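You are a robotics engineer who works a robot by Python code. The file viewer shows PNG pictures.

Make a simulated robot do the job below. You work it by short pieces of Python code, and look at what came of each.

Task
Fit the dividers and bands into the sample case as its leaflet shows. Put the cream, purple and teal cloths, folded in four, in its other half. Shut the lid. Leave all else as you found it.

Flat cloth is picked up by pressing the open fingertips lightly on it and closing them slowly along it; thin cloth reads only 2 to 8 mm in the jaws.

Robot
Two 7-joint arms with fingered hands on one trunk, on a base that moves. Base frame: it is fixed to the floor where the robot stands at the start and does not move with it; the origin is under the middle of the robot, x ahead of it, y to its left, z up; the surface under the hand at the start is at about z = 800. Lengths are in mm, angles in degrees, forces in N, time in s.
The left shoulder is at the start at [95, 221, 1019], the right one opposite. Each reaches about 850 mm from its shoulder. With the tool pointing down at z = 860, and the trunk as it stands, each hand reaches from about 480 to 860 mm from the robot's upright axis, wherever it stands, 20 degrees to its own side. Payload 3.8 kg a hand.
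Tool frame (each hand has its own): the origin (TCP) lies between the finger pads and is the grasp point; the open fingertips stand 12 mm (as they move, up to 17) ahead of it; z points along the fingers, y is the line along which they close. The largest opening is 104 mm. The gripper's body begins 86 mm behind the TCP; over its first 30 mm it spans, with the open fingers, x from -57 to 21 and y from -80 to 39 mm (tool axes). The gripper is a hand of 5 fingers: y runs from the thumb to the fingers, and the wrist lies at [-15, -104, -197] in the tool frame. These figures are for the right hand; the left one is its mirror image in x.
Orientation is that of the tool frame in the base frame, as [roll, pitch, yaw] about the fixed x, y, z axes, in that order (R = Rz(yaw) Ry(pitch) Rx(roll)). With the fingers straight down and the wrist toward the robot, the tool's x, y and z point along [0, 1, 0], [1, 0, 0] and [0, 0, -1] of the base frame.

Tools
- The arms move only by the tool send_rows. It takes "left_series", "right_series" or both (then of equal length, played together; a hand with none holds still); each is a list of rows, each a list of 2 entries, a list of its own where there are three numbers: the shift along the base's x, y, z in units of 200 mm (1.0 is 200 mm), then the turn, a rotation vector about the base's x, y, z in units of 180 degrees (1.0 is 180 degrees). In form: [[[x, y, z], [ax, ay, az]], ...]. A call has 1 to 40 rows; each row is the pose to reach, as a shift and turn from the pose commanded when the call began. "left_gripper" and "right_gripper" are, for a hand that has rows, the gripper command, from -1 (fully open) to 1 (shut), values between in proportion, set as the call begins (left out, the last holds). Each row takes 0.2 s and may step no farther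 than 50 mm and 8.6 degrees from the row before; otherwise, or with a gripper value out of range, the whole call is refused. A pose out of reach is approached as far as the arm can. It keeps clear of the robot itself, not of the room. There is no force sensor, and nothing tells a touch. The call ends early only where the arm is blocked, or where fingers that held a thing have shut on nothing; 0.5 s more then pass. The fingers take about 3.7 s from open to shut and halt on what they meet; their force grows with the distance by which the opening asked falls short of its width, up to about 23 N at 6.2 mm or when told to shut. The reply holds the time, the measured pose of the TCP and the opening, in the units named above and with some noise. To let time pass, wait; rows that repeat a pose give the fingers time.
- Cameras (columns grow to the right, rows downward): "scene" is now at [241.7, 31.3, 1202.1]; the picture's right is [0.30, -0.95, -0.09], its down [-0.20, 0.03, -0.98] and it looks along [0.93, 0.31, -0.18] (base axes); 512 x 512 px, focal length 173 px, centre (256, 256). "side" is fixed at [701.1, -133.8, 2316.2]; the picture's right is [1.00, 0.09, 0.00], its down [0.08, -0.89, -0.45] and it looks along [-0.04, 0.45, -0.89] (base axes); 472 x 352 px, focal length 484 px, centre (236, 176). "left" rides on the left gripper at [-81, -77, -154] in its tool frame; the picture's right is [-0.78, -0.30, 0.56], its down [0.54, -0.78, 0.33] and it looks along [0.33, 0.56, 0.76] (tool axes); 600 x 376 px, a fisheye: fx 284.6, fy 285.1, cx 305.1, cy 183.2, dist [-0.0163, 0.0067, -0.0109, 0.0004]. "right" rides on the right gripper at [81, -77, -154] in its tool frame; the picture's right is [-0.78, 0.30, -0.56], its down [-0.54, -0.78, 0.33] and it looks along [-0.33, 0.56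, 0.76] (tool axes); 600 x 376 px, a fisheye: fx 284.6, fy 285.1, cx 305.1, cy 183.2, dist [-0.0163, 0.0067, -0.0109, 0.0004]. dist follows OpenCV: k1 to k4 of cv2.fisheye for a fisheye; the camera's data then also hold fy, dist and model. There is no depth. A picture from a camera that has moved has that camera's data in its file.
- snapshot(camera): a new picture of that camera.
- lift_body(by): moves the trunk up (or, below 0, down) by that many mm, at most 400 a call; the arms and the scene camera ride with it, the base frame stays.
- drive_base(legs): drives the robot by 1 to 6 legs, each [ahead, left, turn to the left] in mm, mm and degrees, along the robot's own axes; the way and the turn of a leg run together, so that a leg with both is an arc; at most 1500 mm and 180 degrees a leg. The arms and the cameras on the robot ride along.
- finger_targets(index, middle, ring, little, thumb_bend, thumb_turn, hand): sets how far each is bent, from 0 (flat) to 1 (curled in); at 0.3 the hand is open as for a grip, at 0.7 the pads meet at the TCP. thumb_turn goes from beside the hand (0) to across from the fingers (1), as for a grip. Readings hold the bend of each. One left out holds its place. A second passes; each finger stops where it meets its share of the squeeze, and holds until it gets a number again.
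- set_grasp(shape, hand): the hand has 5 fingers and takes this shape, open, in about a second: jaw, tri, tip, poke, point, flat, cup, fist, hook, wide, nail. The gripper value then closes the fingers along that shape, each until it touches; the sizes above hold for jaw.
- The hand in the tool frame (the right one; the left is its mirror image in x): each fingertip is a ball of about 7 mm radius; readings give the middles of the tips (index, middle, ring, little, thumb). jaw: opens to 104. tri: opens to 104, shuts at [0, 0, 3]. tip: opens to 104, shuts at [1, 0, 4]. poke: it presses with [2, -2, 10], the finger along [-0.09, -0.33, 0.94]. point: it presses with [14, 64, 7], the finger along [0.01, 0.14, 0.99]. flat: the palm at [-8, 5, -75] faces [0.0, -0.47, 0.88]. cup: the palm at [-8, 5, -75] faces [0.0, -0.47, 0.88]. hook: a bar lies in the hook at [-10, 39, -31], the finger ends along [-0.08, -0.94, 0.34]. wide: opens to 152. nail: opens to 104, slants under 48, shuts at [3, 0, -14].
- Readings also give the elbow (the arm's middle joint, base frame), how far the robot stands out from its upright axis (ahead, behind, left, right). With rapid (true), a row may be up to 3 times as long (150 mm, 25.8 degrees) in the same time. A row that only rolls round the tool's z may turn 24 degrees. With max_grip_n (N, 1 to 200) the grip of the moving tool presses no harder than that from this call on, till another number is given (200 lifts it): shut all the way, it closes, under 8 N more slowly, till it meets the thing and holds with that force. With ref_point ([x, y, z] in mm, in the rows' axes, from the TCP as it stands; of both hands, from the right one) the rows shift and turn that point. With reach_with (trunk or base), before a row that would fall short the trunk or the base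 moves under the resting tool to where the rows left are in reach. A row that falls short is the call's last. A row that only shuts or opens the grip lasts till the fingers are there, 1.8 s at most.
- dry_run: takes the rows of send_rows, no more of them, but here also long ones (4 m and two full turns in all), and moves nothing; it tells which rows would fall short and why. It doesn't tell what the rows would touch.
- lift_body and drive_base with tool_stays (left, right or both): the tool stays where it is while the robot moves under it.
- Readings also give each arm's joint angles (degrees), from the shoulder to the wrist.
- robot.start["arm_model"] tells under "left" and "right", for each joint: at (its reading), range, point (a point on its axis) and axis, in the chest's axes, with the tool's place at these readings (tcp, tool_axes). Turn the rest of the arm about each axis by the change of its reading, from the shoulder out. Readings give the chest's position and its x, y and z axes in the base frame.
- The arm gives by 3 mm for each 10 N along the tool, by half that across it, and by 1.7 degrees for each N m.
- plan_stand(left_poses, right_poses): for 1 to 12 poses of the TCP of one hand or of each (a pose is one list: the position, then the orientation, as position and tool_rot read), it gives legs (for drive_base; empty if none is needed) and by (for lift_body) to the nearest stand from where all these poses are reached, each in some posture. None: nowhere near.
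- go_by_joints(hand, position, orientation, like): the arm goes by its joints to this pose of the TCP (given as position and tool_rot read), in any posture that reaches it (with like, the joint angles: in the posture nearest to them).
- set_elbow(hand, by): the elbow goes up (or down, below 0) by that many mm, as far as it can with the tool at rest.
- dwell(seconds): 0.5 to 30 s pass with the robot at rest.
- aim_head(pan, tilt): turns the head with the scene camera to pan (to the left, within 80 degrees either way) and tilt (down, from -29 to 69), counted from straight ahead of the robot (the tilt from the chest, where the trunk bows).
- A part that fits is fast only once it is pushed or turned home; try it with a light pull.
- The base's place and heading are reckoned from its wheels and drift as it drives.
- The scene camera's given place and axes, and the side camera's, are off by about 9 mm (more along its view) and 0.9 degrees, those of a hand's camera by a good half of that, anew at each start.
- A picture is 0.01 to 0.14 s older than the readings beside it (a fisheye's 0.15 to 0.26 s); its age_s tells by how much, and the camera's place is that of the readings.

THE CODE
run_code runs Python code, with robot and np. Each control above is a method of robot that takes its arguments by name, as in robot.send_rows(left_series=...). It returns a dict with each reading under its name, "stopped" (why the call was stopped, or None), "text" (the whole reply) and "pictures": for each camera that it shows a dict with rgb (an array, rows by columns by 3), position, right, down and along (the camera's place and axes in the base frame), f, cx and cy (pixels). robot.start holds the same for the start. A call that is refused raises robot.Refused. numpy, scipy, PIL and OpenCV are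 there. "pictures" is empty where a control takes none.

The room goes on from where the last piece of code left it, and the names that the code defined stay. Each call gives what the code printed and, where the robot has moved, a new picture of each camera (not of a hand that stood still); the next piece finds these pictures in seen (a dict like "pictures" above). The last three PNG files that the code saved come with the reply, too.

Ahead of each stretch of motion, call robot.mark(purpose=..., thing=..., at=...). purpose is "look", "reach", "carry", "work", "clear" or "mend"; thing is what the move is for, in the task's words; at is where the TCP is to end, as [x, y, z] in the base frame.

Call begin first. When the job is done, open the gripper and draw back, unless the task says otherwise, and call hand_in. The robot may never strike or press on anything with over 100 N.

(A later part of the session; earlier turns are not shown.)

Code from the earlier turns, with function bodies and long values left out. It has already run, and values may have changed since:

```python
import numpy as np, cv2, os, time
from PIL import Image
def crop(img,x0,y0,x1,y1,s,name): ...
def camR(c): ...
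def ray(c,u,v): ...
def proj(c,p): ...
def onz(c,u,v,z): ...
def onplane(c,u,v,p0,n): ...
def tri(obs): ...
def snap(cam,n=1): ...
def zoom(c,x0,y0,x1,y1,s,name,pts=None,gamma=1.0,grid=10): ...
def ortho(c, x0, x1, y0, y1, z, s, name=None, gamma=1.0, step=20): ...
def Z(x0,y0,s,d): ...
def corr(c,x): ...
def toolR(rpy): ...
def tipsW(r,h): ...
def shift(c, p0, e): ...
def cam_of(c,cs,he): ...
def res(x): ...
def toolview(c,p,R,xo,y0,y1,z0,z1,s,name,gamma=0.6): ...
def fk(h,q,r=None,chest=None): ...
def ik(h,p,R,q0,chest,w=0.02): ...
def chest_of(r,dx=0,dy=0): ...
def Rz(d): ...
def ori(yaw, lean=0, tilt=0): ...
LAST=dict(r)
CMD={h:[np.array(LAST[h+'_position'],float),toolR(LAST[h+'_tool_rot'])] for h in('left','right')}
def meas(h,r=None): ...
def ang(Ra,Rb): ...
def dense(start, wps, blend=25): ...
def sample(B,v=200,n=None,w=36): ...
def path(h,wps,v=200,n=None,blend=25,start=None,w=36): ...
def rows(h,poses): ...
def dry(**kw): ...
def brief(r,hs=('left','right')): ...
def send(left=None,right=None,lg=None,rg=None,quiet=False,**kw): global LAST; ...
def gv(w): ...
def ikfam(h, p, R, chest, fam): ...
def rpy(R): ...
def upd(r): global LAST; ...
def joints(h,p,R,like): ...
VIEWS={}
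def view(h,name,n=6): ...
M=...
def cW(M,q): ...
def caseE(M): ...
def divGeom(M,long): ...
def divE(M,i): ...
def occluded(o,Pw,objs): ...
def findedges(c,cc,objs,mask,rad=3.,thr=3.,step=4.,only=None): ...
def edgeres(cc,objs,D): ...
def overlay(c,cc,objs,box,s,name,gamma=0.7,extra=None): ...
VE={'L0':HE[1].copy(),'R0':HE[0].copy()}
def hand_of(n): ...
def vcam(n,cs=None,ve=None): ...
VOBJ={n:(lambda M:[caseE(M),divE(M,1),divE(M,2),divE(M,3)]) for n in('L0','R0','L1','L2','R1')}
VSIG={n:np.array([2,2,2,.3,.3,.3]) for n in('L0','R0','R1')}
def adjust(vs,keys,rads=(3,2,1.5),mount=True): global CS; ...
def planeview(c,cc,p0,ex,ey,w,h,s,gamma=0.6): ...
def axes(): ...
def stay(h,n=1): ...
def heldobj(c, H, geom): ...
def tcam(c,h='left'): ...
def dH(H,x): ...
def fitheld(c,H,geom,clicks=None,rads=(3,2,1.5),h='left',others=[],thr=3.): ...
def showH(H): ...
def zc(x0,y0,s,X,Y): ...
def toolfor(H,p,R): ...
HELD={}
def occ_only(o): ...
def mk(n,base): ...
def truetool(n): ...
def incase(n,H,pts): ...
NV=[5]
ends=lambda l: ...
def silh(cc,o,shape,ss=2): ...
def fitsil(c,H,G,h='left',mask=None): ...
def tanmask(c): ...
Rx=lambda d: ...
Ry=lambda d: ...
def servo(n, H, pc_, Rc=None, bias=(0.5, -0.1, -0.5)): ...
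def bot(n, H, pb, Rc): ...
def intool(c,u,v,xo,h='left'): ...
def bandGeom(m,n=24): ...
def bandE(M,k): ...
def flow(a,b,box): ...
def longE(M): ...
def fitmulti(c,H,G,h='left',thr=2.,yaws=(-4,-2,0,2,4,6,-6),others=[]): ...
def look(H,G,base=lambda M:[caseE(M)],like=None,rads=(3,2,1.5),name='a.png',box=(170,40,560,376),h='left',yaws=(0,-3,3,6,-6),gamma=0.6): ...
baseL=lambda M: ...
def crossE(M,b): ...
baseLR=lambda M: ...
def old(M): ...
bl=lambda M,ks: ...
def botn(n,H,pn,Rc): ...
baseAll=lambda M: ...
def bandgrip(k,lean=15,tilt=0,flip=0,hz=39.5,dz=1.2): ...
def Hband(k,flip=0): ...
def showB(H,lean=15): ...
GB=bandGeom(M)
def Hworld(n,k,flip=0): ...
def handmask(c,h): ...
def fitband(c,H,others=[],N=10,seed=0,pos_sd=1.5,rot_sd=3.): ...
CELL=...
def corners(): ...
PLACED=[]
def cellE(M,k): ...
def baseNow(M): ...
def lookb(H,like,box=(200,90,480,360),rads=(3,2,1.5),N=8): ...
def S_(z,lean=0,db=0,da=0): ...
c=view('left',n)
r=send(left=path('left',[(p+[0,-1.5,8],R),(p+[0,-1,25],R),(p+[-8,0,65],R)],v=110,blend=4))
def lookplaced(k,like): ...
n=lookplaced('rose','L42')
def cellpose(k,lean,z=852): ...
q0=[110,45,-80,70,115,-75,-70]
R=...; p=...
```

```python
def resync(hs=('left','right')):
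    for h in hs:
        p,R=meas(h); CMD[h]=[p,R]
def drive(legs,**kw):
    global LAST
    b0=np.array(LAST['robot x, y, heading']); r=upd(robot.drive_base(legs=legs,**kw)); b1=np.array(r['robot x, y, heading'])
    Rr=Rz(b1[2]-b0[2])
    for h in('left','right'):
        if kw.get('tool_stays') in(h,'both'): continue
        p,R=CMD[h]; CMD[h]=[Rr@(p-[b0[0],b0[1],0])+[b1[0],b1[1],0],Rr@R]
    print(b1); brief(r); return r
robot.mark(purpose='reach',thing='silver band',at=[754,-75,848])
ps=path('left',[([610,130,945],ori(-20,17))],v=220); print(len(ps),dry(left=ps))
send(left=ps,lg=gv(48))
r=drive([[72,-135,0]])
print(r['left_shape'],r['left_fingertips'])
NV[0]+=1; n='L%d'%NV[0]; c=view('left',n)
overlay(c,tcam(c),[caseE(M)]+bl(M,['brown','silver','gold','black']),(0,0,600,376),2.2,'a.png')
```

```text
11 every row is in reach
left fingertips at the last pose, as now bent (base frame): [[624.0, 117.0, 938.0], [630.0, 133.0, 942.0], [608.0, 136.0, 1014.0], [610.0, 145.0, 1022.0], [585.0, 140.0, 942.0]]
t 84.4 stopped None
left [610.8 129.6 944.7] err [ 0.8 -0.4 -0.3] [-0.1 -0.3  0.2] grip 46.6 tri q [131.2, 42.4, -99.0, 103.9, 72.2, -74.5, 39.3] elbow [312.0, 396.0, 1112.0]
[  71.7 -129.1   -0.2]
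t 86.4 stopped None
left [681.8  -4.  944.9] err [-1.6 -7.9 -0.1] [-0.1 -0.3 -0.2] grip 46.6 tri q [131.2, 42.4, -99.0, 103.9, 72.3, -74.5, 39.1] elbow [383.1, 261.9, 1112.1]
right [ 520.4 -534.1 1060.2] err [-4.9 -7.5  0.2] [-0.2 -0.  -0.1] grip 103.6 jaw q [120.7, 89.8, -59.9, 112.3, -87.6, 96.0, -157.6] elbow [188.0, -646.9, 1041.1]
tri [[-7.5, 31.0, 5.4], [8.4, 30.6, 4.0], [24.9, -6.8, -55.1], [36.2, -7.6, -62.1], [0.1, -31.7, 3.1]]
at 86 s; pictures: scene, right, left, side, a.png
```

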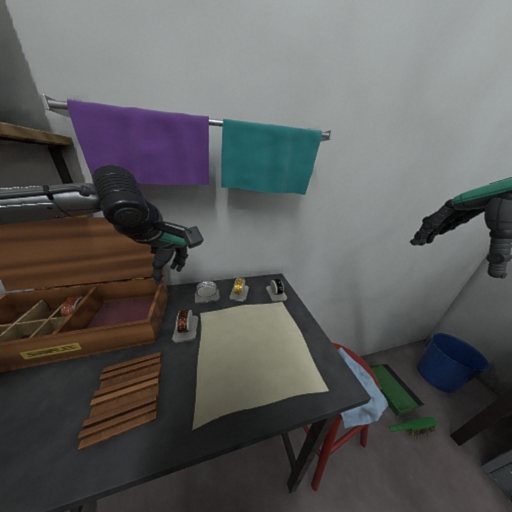

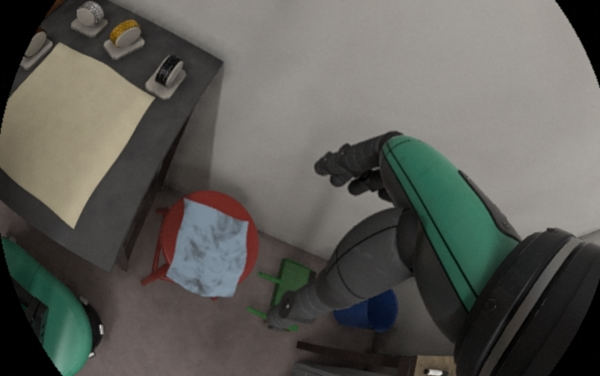

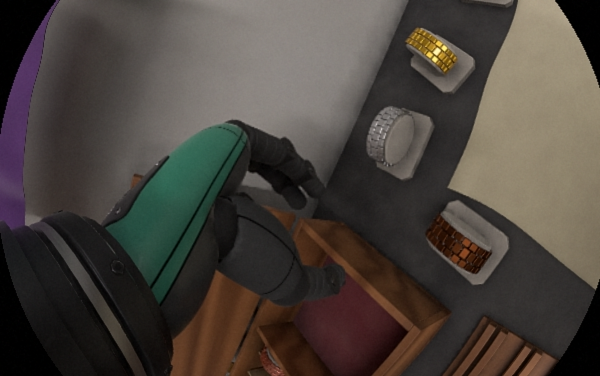

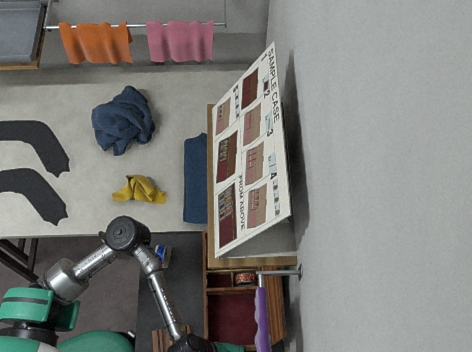

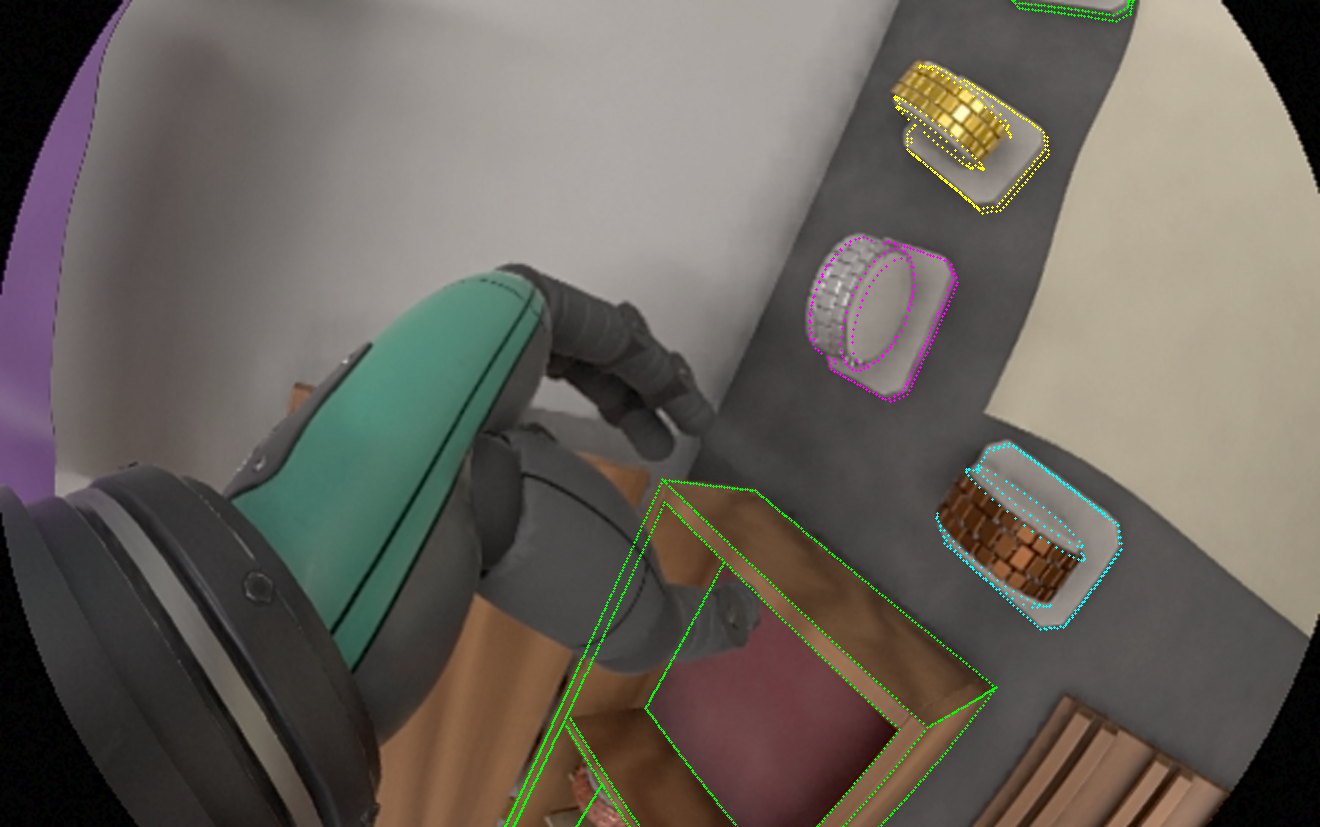

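```python
resync(); CMD['left'][0]=CMD['left'][0]-[0.8,-0.4,-0.3]
VOBJ[n]=lambda M:[caseE(M)]+bl(M,['brown','silver','gold','black']); VSIG[n]=np.array([3,3,3,.5,.5,.5]); VE[n]=np.zeros(6)
adjust([n],[],rads=(3,2),mount=False)
adjust([n,'Lx1','L1'],[k+s for k in('brown','silver','gold') for s in'xyt'],rads=(2,1.5),mount=False)
nD=n
def gripfor(k,n,lean,tilt=0,hz=41.,flip=0):
    e=VE[n]; yaw=M[k+'t']-90+flip; R=ori(yaw,lean,tilt); g=np.array([M[k+'x'],M[k+'y'],M['zt']+hz])
    return g-R@np.array([0,-0.5,3.3])-e[:3]-[0.4,-0.2,-0.4],R
pg,Rg=gripfor('silver',n,15,-4)
robot.mark(purpose='reach',thing='silver band',at=pg.tolist())
ps=path('left',[(pg+[-4,4,62],Rg),(pg+[0,0,35],Rg),(pg,Rg)],v=200,blend=15); print(len(ps),dry(left=ps))
for p,R in ps[::3]: print('wrist',p+R@[15,-104,-197])
```

```text
{}
[[-1.18  1.11 -3.2  -0.01 -0.35 -0.21]
 [-6.13  3.26  2.44 -0.13 -0.13 -0.69]]
L46 [ 0.25  0.91 -2.19  0.08  0.3  -0.07] 726 med 0.27
{'brownx': 632.17, 'browny': -35.2, 'brownt': 2.15, 'silverx': 753.88, 'silvery': -75.49, 'silvert': 97.6, 'goldx': 761.57, 'goldy': -179.38, 'goldt': -14.62}
[[-1.18  1.11 -3.2  -0.01 -0.35 -0.21]
 [-6.13  3.26  2.44 -0.13 -0.13 -0.69]]
L46 [ 0.25  0.78 -1.9   0.04  0.29 -0.03] 728 med 0.24
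Lx1 [ 0.02 -0.5  -0.08  0.14  0.    0.09] 684 med 0.22
L1 [ 1.22 -0.38 -0.71  0.02  0.06  0.06] 1043 med 0.16
8 every row is in reach
left fingertips at the last pose, as now bent (base frame): [[786.0, -79.0, 841.0], [784.0, -64.0, 846.0], [751.0, -68.0, 910.0], [749.0, -59.0, 920.0], [723.0, -81.0, 850.0]]
wrist [ 575.   -18.5 1135.4]
wrist [ 631.6  -87.4 1121.2]
wrist [ 669.9 -126.6 1064.9]
at 86 s; pictures: scene, side
```

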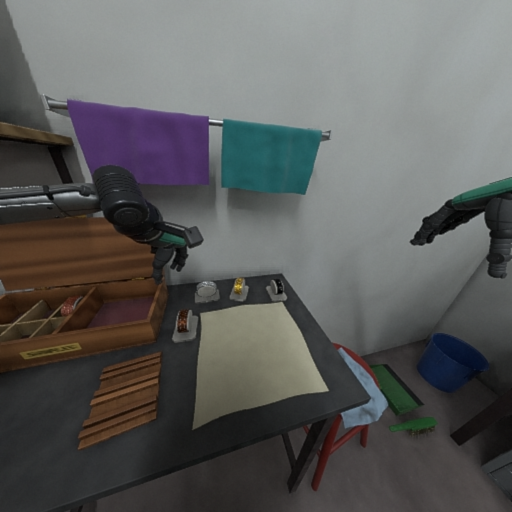

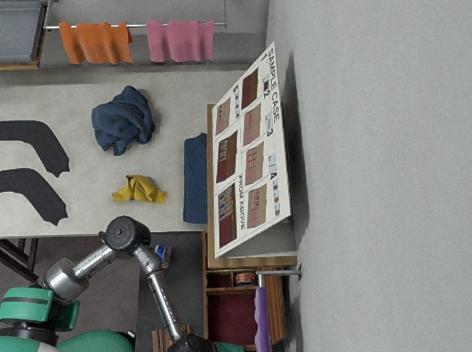

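```python
def lookgrip(k,like,others=()):
    NV[0]+=1; n='L%d'%NV[0]; c=view('left',n); VE[n]=VE[like].copy() if isinstance(like,str) else np.array(like,float)
    VOBJ[n]=lambda M:bl(M,[k]+list(others)); VSIG[n]=np.array([3,3,3,.35,.35,.35]); 
    best=None; e0=VE[n].copy()
    import io,contextlib
    for d in([0,0,0],[1.5,0,0],[-1.5,0,0],[0,1.5,0],[0,-1.5,0],[0,0,1.5]):
        VE[n]=e0+np.r_[d,0,0,0]
        with contextlib.redirect_stdout(io.StringIO()): adjust([n],[],rads=(3,2,1.5),mount=False)
        D=findedges(c,vcam(n),VOBJ[n](M),handmask(c,'left'),rad=1.5); r=edgeres(vcam(n),VOBJ[n](M),D); sc=(np.exp(-r*r/.4)*np.minimum(D[:,7],30)).sum()
        if best is None or sc>best[0]: best=(sc,VE[n].copy())
    VE[n]=best[1]; H=Hworld(n,k); print(n,'VE',np.round(VE[n],2).tolist()); showB(H)
    overlay(c,vcam(n),VOBJ[n](M),(240,120,440,320),5,'a.png'); return n,H
r=send(left=ps); print(r['left_fingertips'])
n,Hb=lookgrip('silver',nD,['gold','brown'])
```

```text
t 88.6 stopped None
left [755.5 -77.5 849.5] err [ 1.4 -0.7 -1. ] [ 0.1  0.2 -0.1] grip 46.6 tri q [119.2, 11.8, -103.5, 67.2, 69.1, -81.3, 60.9] elbow [452.9, 119.0, 1074.0]
[[-7.5, 31.0, 5.4], [8.4, 30.6, 4.0], [24.9, -6.8, -55.1], [36.2, -7.6, -62.1], [0.1, -31.7, 3.1]]
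L47 VE [-2.49, 1.65, -1.14, 0.1, 0.04, -0.1]
band in tool: grip point [ 0.62  1.65 41.13] turn [-4.08  0.22 -0.8 ]
at 89 s; pictures: scene, left, side, a.png
```

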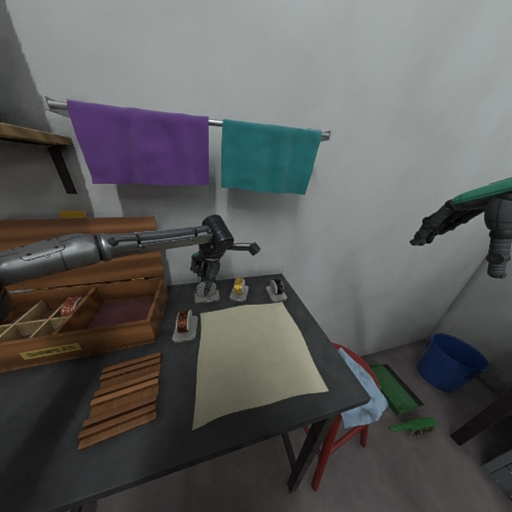

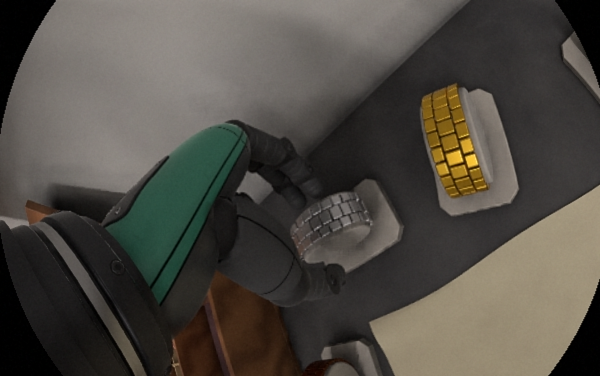

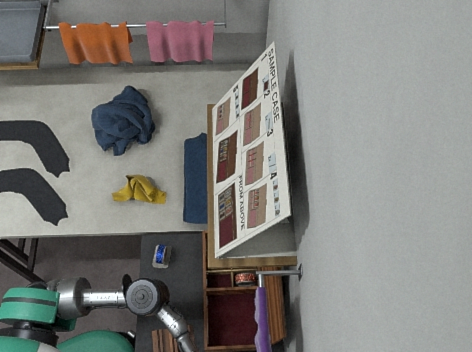

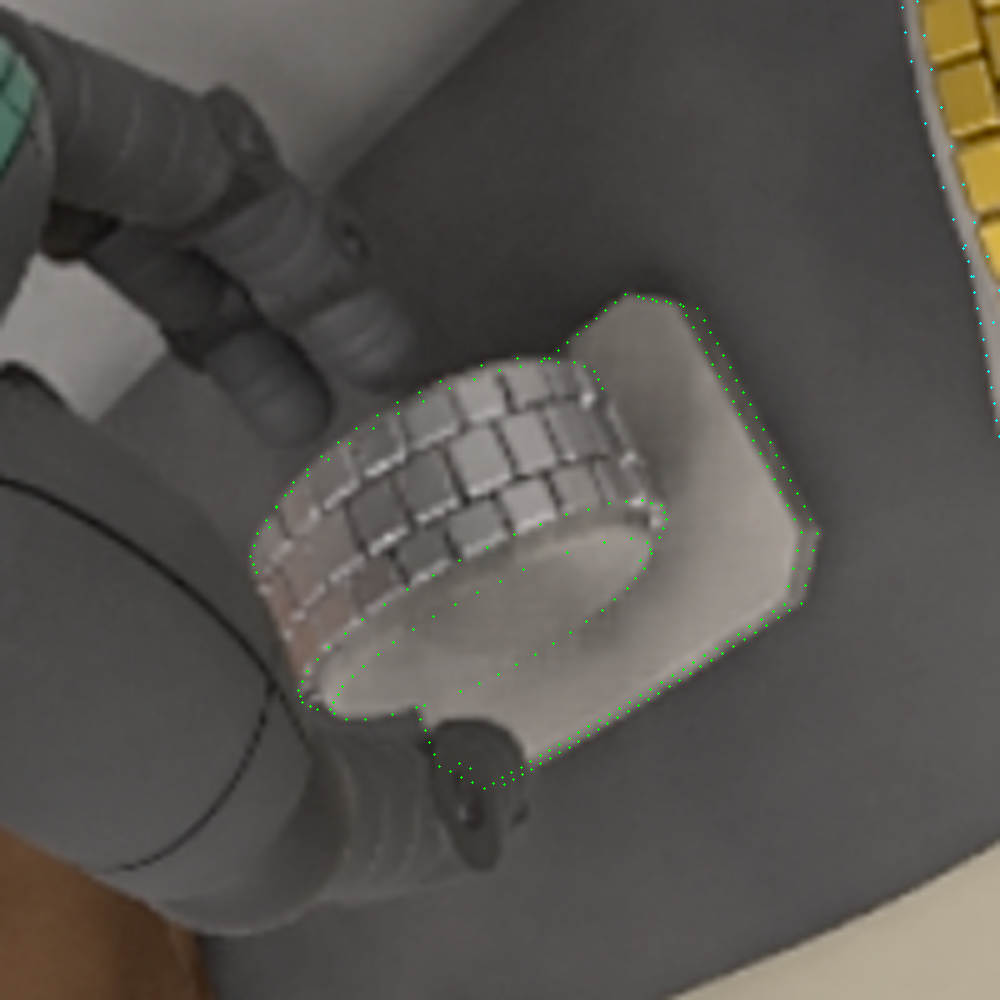

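```python
def closeon(k,H,hz=41.):
    gp=H[0].T@(np.array([0,-.5,3.3])-H[1]); dW=Rz(M[k+'t'])@(np.array([0,-0.3,hz])-gp)
    p,R=CMD['left']; send(left=[(p+dW,R)],lg=1,max_grip_n=10,quiet=True); r=send(left=stay('left',1)); print(r['left_fingertips'],r['left_bend'])
    return (H[0],H[1]-R.T@dW),r
Hb,r=closeon('silver',Hb)
assert 18<r['left_grip_width']<28
k='silver'; a0,b0=CELL[k]; Rth=Rz(M['cth'])
robot.mark(purpose='carry',thing='silver band',at=cW(M,(a0,b0,860)).tolist())
p,R=CMD['left']
def T_(a,b,z,yaw=0): return toolfor(Hb,cW(M,(a,b,z)),Rz(M['cth']+yaw))
w=[(p+[0,0,25],R),T_(15,-285,892,80),T_(5,-60,892,15),T_(a0-8,b0-14,891),T_(a0-2,b0-2.5,889),T_(a0-2,b0-2.5,880)]
ps=path('left',w,v=220,blend=14); print(len(ps),dry(left=ps))
for p,R in ps[::3]: print('wrist',p+R@[15,-104,-197])
r=send(left=ps); print(r['left_fingertips'])
n,Hb=lookb(Hb,[0.5,0.5,-2,-.2,.4,0],rads=(4,3,2,1.5))
```

```text
t 90.1 stopped None
left [757.  -77.8 849.8] err [ 0.9 -0.6 -0.6] [-0.  -0.  -0.1] grip 22.6 tri q [119.1, 11.6, -103.4, 66.7, 69.1, -81.2, 60.7] elbow [453.1, 117.0, 1073.9]
[[-9.4, 17.1, 4.2], [8.3, 17.1, 3.5], [25.0, -6.7, -58.1], [36.3, -9.2, -65.2], [0.1, -22.9, 2.8]] [0.62, 0.62, 0.98, 0.99, 0.59, 1.0]
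18 every row is in reach
left fingertips at the last pose, as now bent (base frame): [[677.0, 341.0, 917.0], [694.0, 343.0, 921.0], [690.0, 362.0, 988.0], [699.0, 364.0, 997.0], [680.0, 380.0, 923.0]]
wrist [ 671.4 -126.7 1068.2]
wrist [ 617.   -68.2 1137. ]
wrist [ 601.4   38.6 1137. ]
wrist [ 598.5  144.  1137. ]
wrist [ 607.8  257.  1136.9]
wrist [ 622.6  395.9 1136.2]
t 94.3 stopped None
left [682.2 358.2 923.9] err [ 1.  -0.8 -0.2] [-0.1  0.3 -0. ] grip 22.9 tri q [116.6, 60.5, -83.5, 45.2, 117.5, -93.4, -97.6] elbow [333.2, 327.2, 1052.0]
[[-9.6, 16.8, 3.9], [8.2, 17.0, 4.1], [24.6, -3.2, -66.3], [36.3, -6.1, -71.5], [-0.1, -22.3, 3.0]]
scores [3061, 2964, 2957, 2956, 2956, 2926, 2612, 1769]
band in tool: grip point [ 1.53 -1.14 42.17] turn [-2.31  0.41 -1.21]
L48 VE [-1.45  1.98 -1.41 -0.4   0.59 -0.06] base middle [ 36.51 144.87 877.24] turn [ 1.42  1.16 -0.52]
 left edge b [171.   171.54] right edge b [118.21 118.74] ends a [73.88 -0.87] z [877.27 878.51 875.97 877.21 876.48 878.  ]
at 94 s; pictures: scene, left, side, a.png
```

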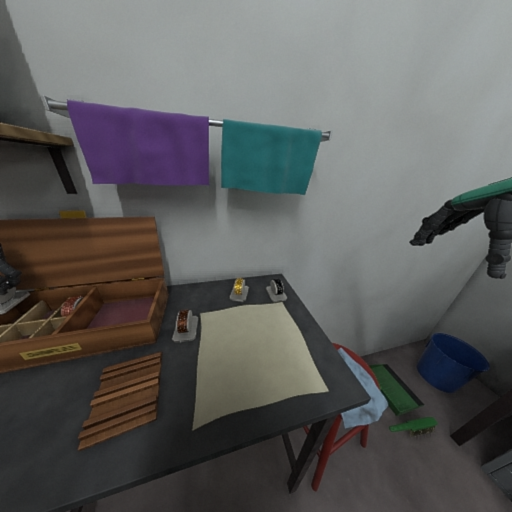

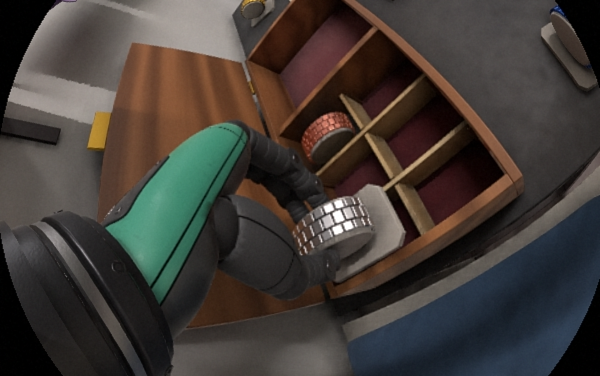

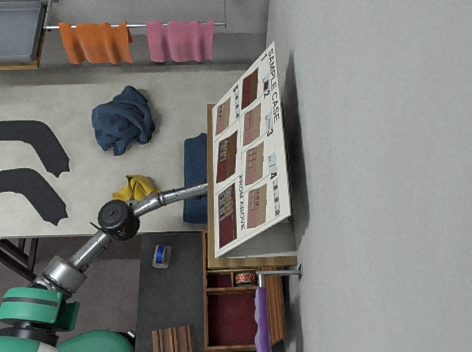

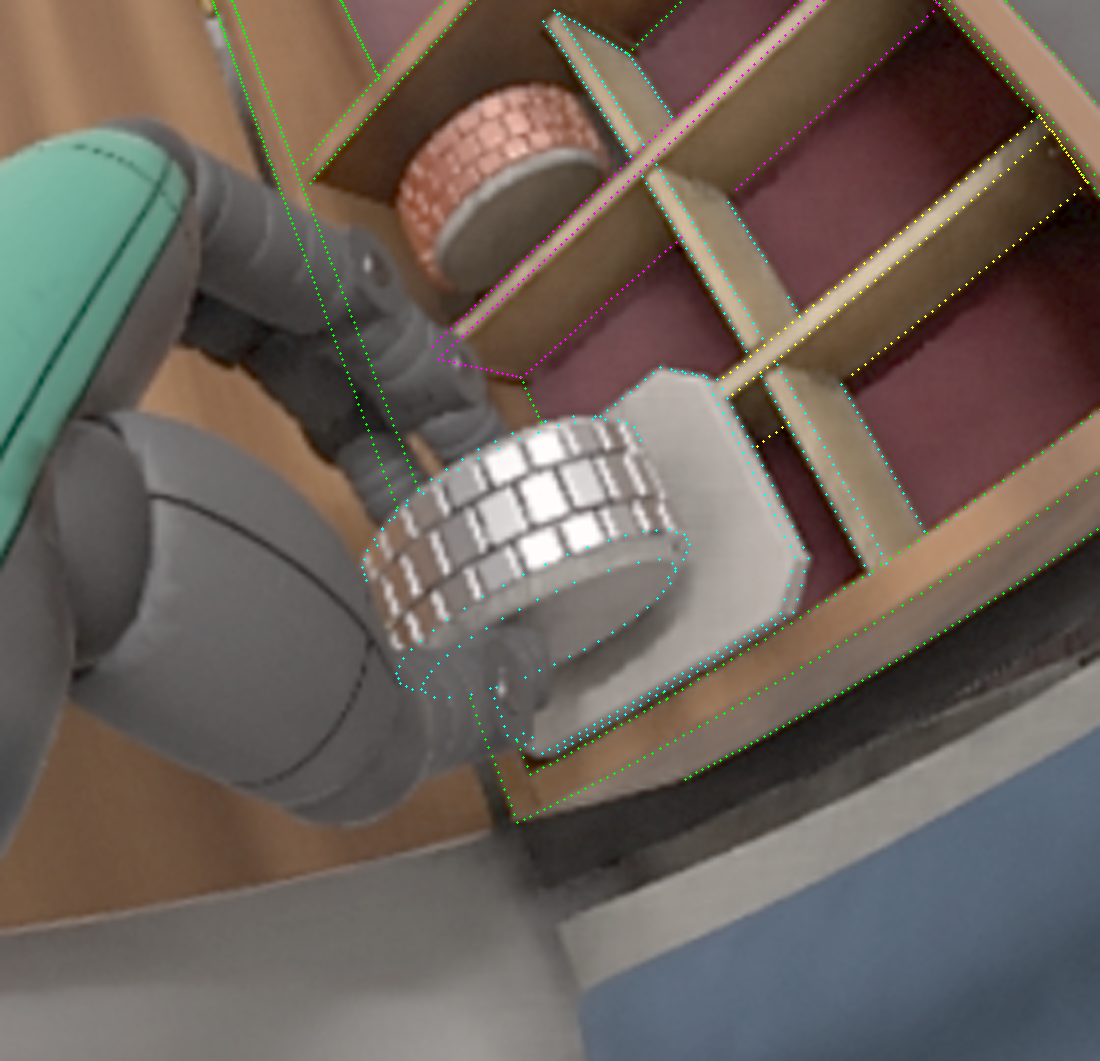

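```python
VE[n][2]=-2.0
a=servo(n,Hb,(a0-2,b0-2,873),bias=(.9,-.6,-.5)); b=servo(n,Hb,(a0-1.5,b0-1.5,862),bias=(.9,-.6,-.5)); d=servo(n,Hb,(a0,b0,853),bias=(.9,-.6,-.5)); e=servo(n,Hb,(a0,b0,849),bias=(.9,-.6,-.5))
r=send(left=path('left',[a,b,d,e],n=5,blend=3))
n,Hb=lookb(Hb,n,N=4)
```

```text
t 95.6 stopped None
left [685.9 358.9 896.2] err [ 0.9 -1.  -0.6] [-0.   0.2 -0. ] grip 21.4 tri q [114.9, 62.1, -87.2, 46.7, 122.0, -88.8, -99.6] elbow [328.0, 331.0, 1043.8]
scores [1711, 1684, 1684, 1641]
band in tool: grip point [ 0.17 -2.2  41.66] turn [-3.16  5.3  -3.  ]
L49 VE [-1.87  1.91 -0.67 -0.19  0.57  0.06] base middle [ 38.5  144.55 850.86] turn [-0.71  5.03 -1.57]
 left edge b [170.1  171.79] right edge b [117.31 119.  ] ends a [75.72  1.28] z [847.85 853.16 848.57 853.87 847.59 854.13]
at 96 s; pictures: scene, left, side, a.png
```

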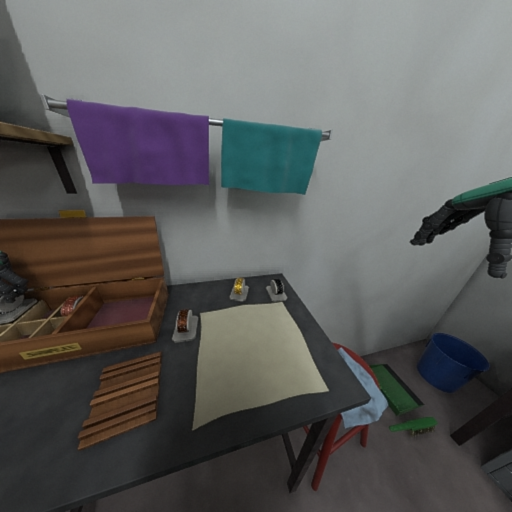

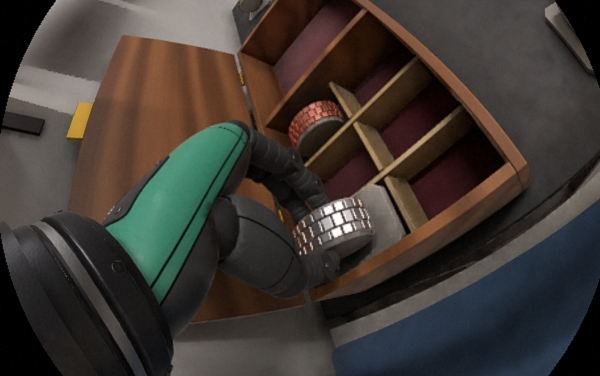

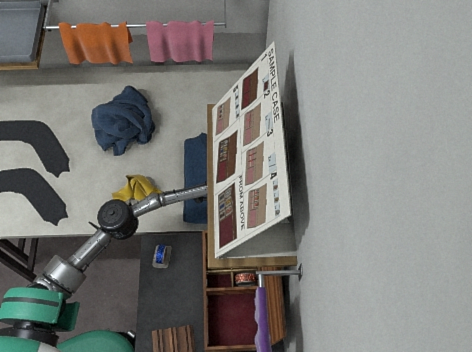

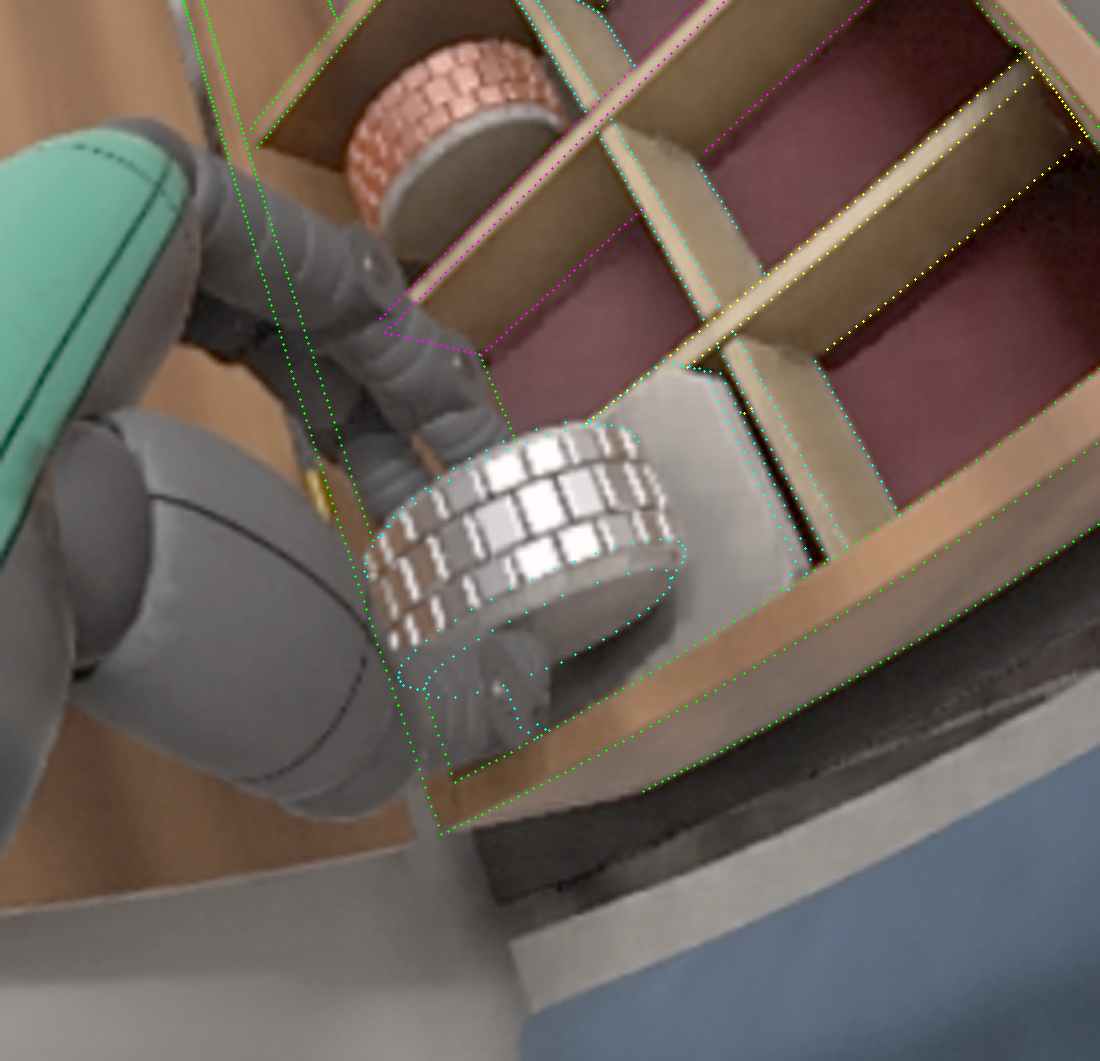

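```python
def cropim(c,box,s,gamma=0.6):
    x0,y0,x1,y1=box; return cv2.resize(((c['rgb'][y0:y1,x0:x1]/255.)**gamma*255).astype(np.uint8),None,fx=s,fy=s,interpolation=cv2.INTER_CUBIC)
box=(285,170,420,290)
Image.fromarray(np.hstack([cropim(VIEWS[m],box,5.5) for m in('L48','L49')])).save('a.png')
print(VIEWS['L48']['tips'],VIEWS['L49']['tips'])
Hp=HELD['L48'][0]; c=VIEWS['L49']
Hq=fitband(c,Hp,others=[(o[0][:0],)+o[1:] for o in baseAll(M)],N=6,pos_sd=0.6,rot_sd=1.); showB(Hq)
overlay(c,tcam(c),[heldobj(c,Hp,GB),heldobj(c,Hq,GB)],box,9,'b.png',gamma=0.6)
```

```text
[[ -9.6  16.8   3.9]
 [  8.2  17.    4.1]
 [ 24.6  -3.2 -66.3]
 [ 36.3  -6.1 -71.5]
 [ -0.1 -22.3   3. ]] [[ -9.6  16.8   3.9]
 [  8.2  17.    4.1]
 [ 24.6  -3.2 -66.3]
 [ 36.3  -6.1 -71.5]
 [ -0.1 -22.3   3. ]]
scores [1703, 1695, 1694, 1693, 1690, 1629]
band in tool: grip point [ 0.89 -1.83 42.16] turn [-2.86  2.69 -3.39]
at 96 s; pictures: a.png, b.png
```

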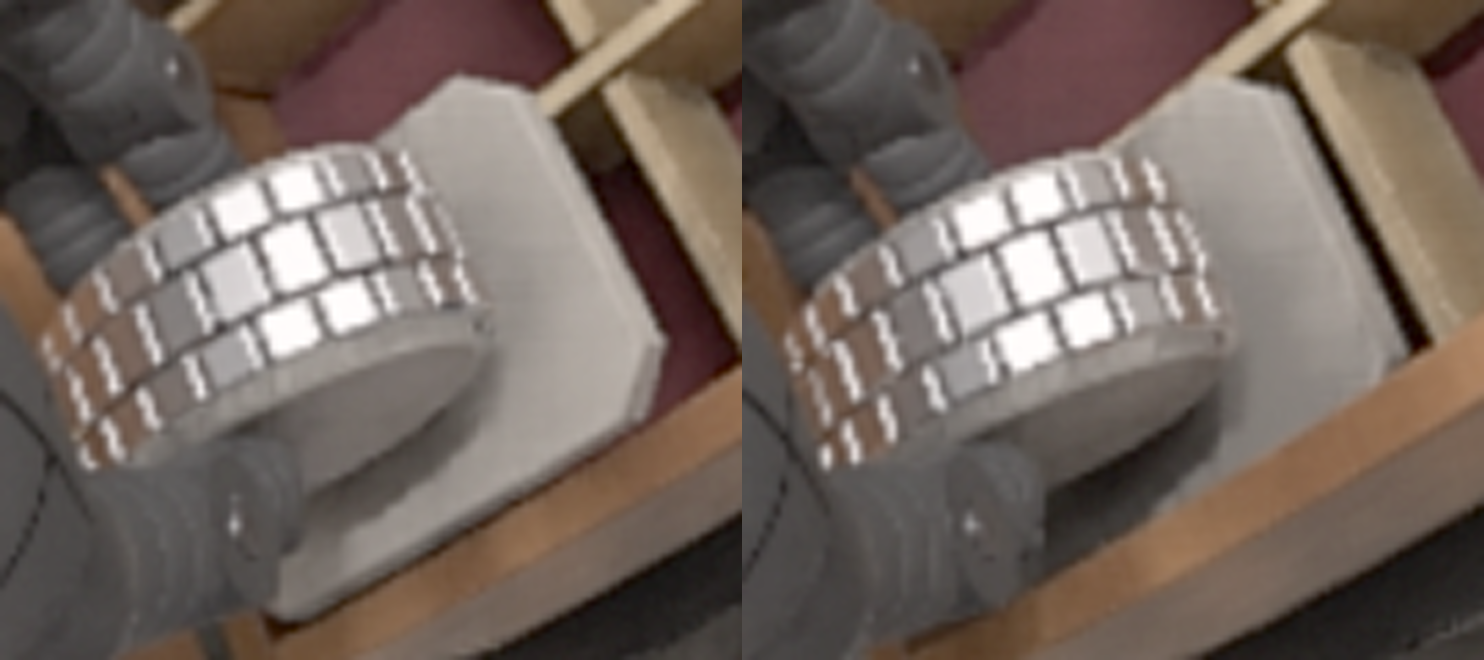

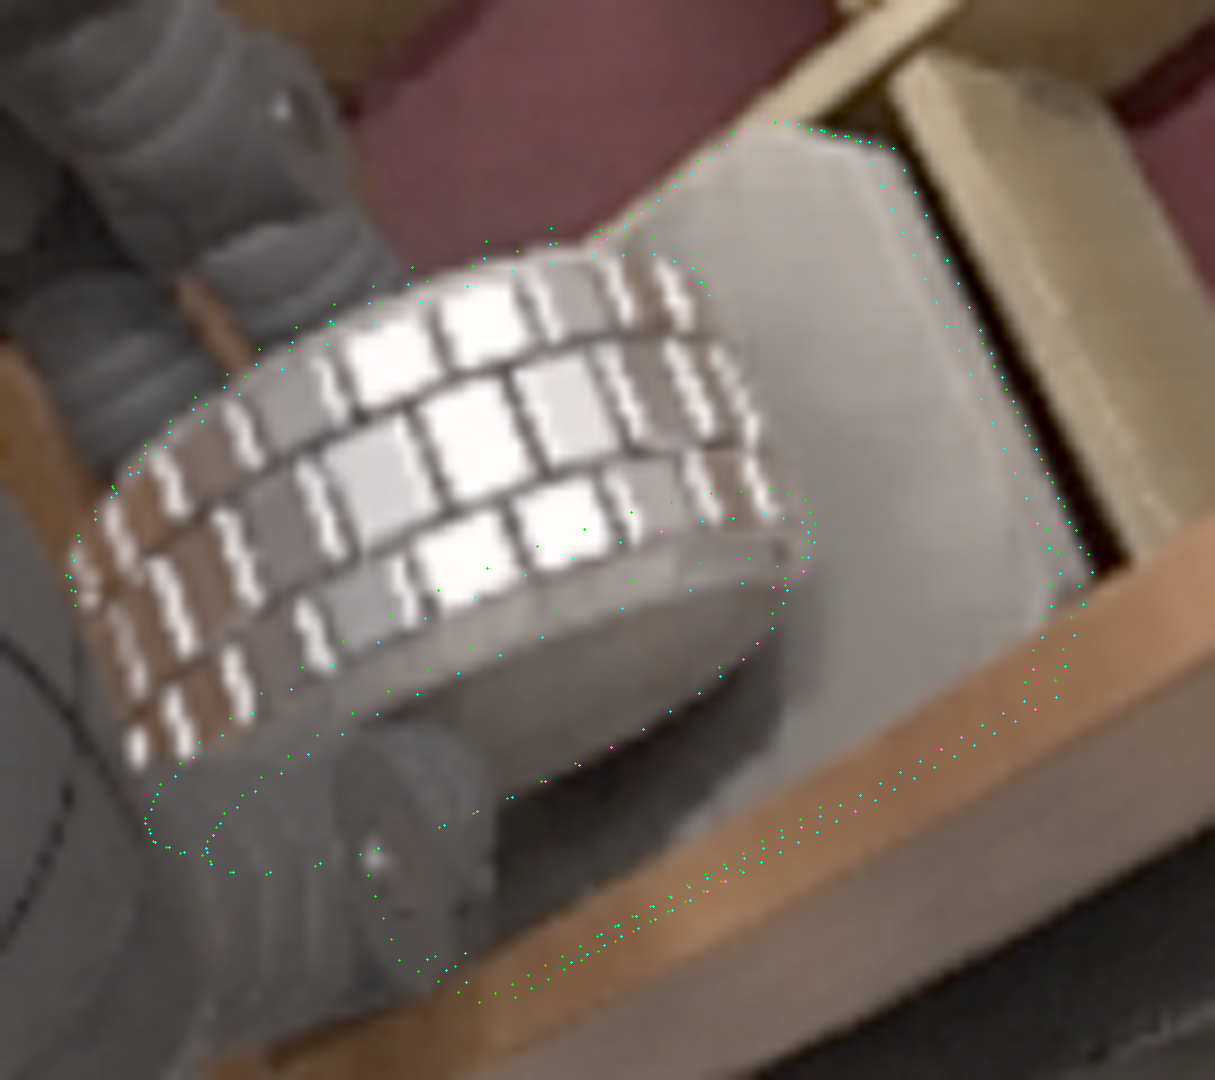

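```python
Hb=Hq; HELD[n]=(Hb,GB); VE[n][2]=-1.8
print(incase(n,Hb,corners()))
BI=(.9,-.8,-.5)
def S_(z,lean=0,db=0,da=0): return servo(n,Hb,(a0+da,b0+db,z),Rx(-lean),bias=BI)
ps=[S_(847.5,0,0.2),S_(843,-0.5,0.2),S_(838,-3,0.1),S_(832,-6.5,0),S_(827,-9,-0.2),S_(825,-9.5,-0.2)]
r=send(left=ps); nP=n
NV[0]+=1; c=view('left','L%d'%NV[0]); Image.fromarray(cropim(c,(240,120,440,320),5)).save('a.png')
```

```text
[[ 70.8 169.7 847.7]
 [ 10.3 171.9 850.2]
 [ 69.  117.  848.1]
 [  8.5 119.1 850.6]
 [ 77.  143.1 847.6]
 [  2.3 145.7 850.7]]
t 97.2 stopped None
left [687.  350.9 870.7] err [ 1.2 -0.8 -0.8] [-0.2 -0.1 -0. ] grip 22.1 tri q [114.0, 67.6, -88.9, 62.9, 112.9, -79.1, -92.4] elbow [304.1, 346.0, 1037.0]
at 97 s; pictures: scene, left, side, a.png
```

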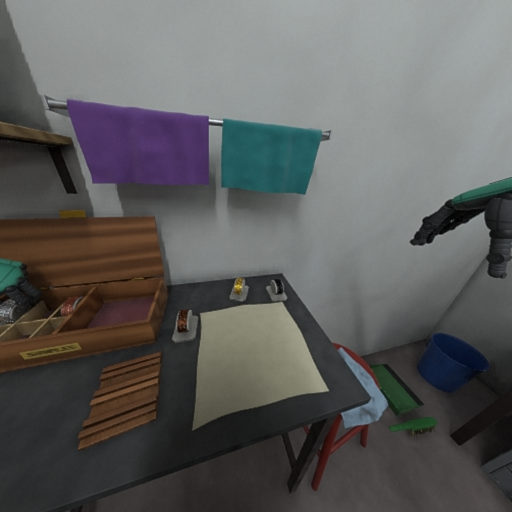

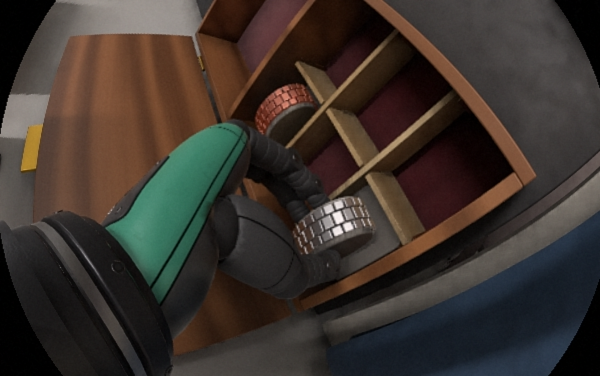

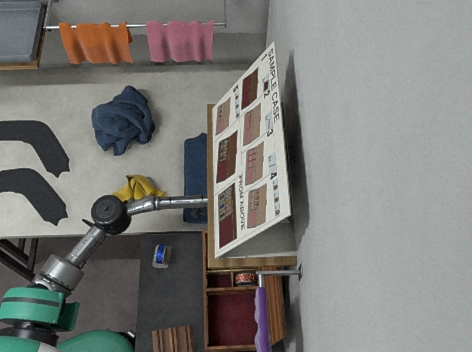

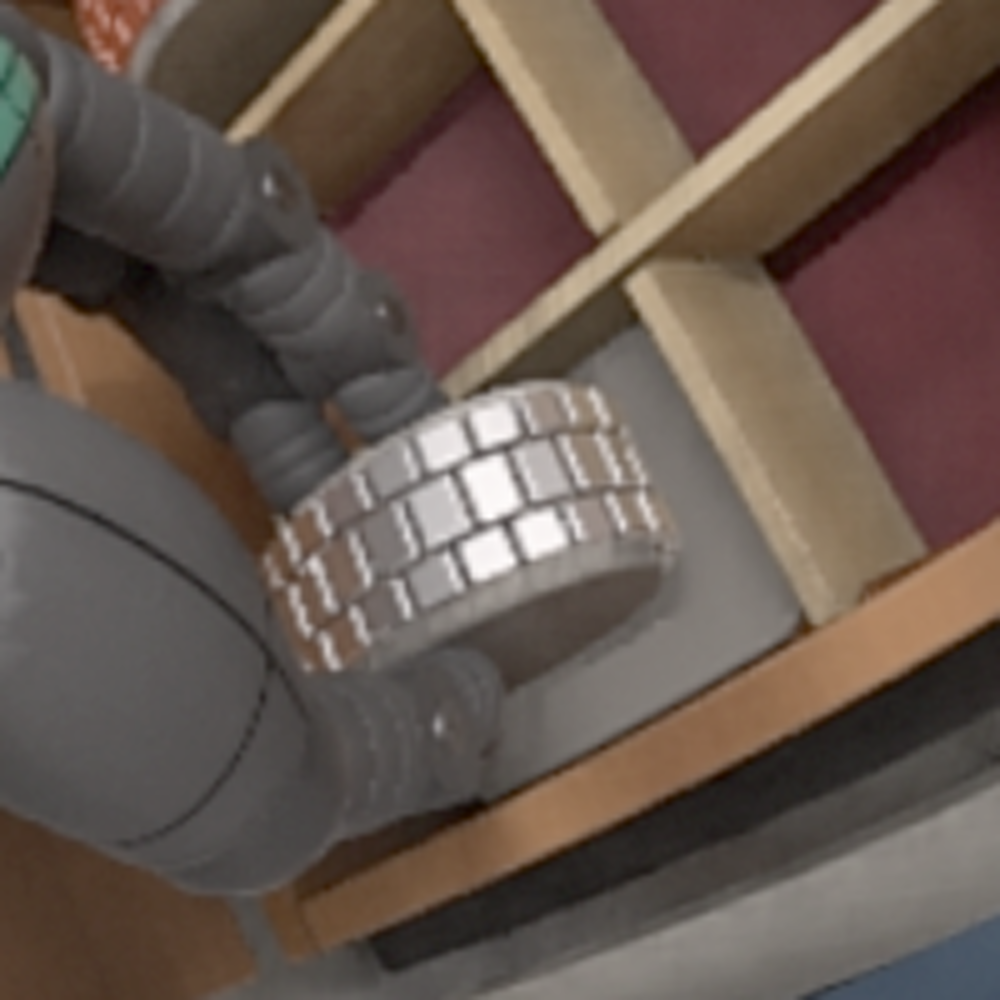

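```python
import inspect
print(LAST['left_bend'],LAST['left_fingertips'])
p,R=CMD['left']
robot.mark(purpose='clear',thing='silver band',at=list(p+[-8,0,65]))
r=upd(robot.finger_targets(index=0.56,middle=0.56,hand='left')); print(r['left_bend'],r['left_fingertips'])
r=send(left=path('left',[(p+[0,0,8],R),(p+[0,0,25],R),(p+[-8,0,65],R)],v=100))
lookplaced('silver','L49')
```

```text
[0.63, 0.62, 1.0, 1.0, 0.6, 1.0] [[-9.6, 16.8, 3.9], [8.2, 17.0, 4.1], [24.6, -3.2, -66.3], [36.3, -6.1, -71.5], [0.6, -22.1, 3.3]]
[0.57, 0.56, 1.0, 1.0, 0.6, 1.0] [[-8.3, 24.0, 4.0], [7.1, 25.1, 3.9], [24.6, -3.2, -66.3], [35.8, -5.0, -71.0], [0.6, -22.1, 3.3]]
t 99.7 stopped None
left [679.1 351.2 936.7] err [ 1.3 -0.5  0.2] [-0.2 -0.1 -0. ] grip 32.1 fingers q [119.7, 66.3, -85.1, 61.0, 110.2, -87.5, -89.6] elbow [306.9, 343.1, 1054.2]
{}
[[-1.18  1.11 -3.2  -0.01 -0.35 -0.21]
 [-6.13  3.26  2.44 -0.13 -0.13 -0.69]]
L51 [-1.3   1.39 -3.23 -0.16  0.49  0.03] 883 med 0.22
at 100 s; pictures: scene, left, side, a.png
```

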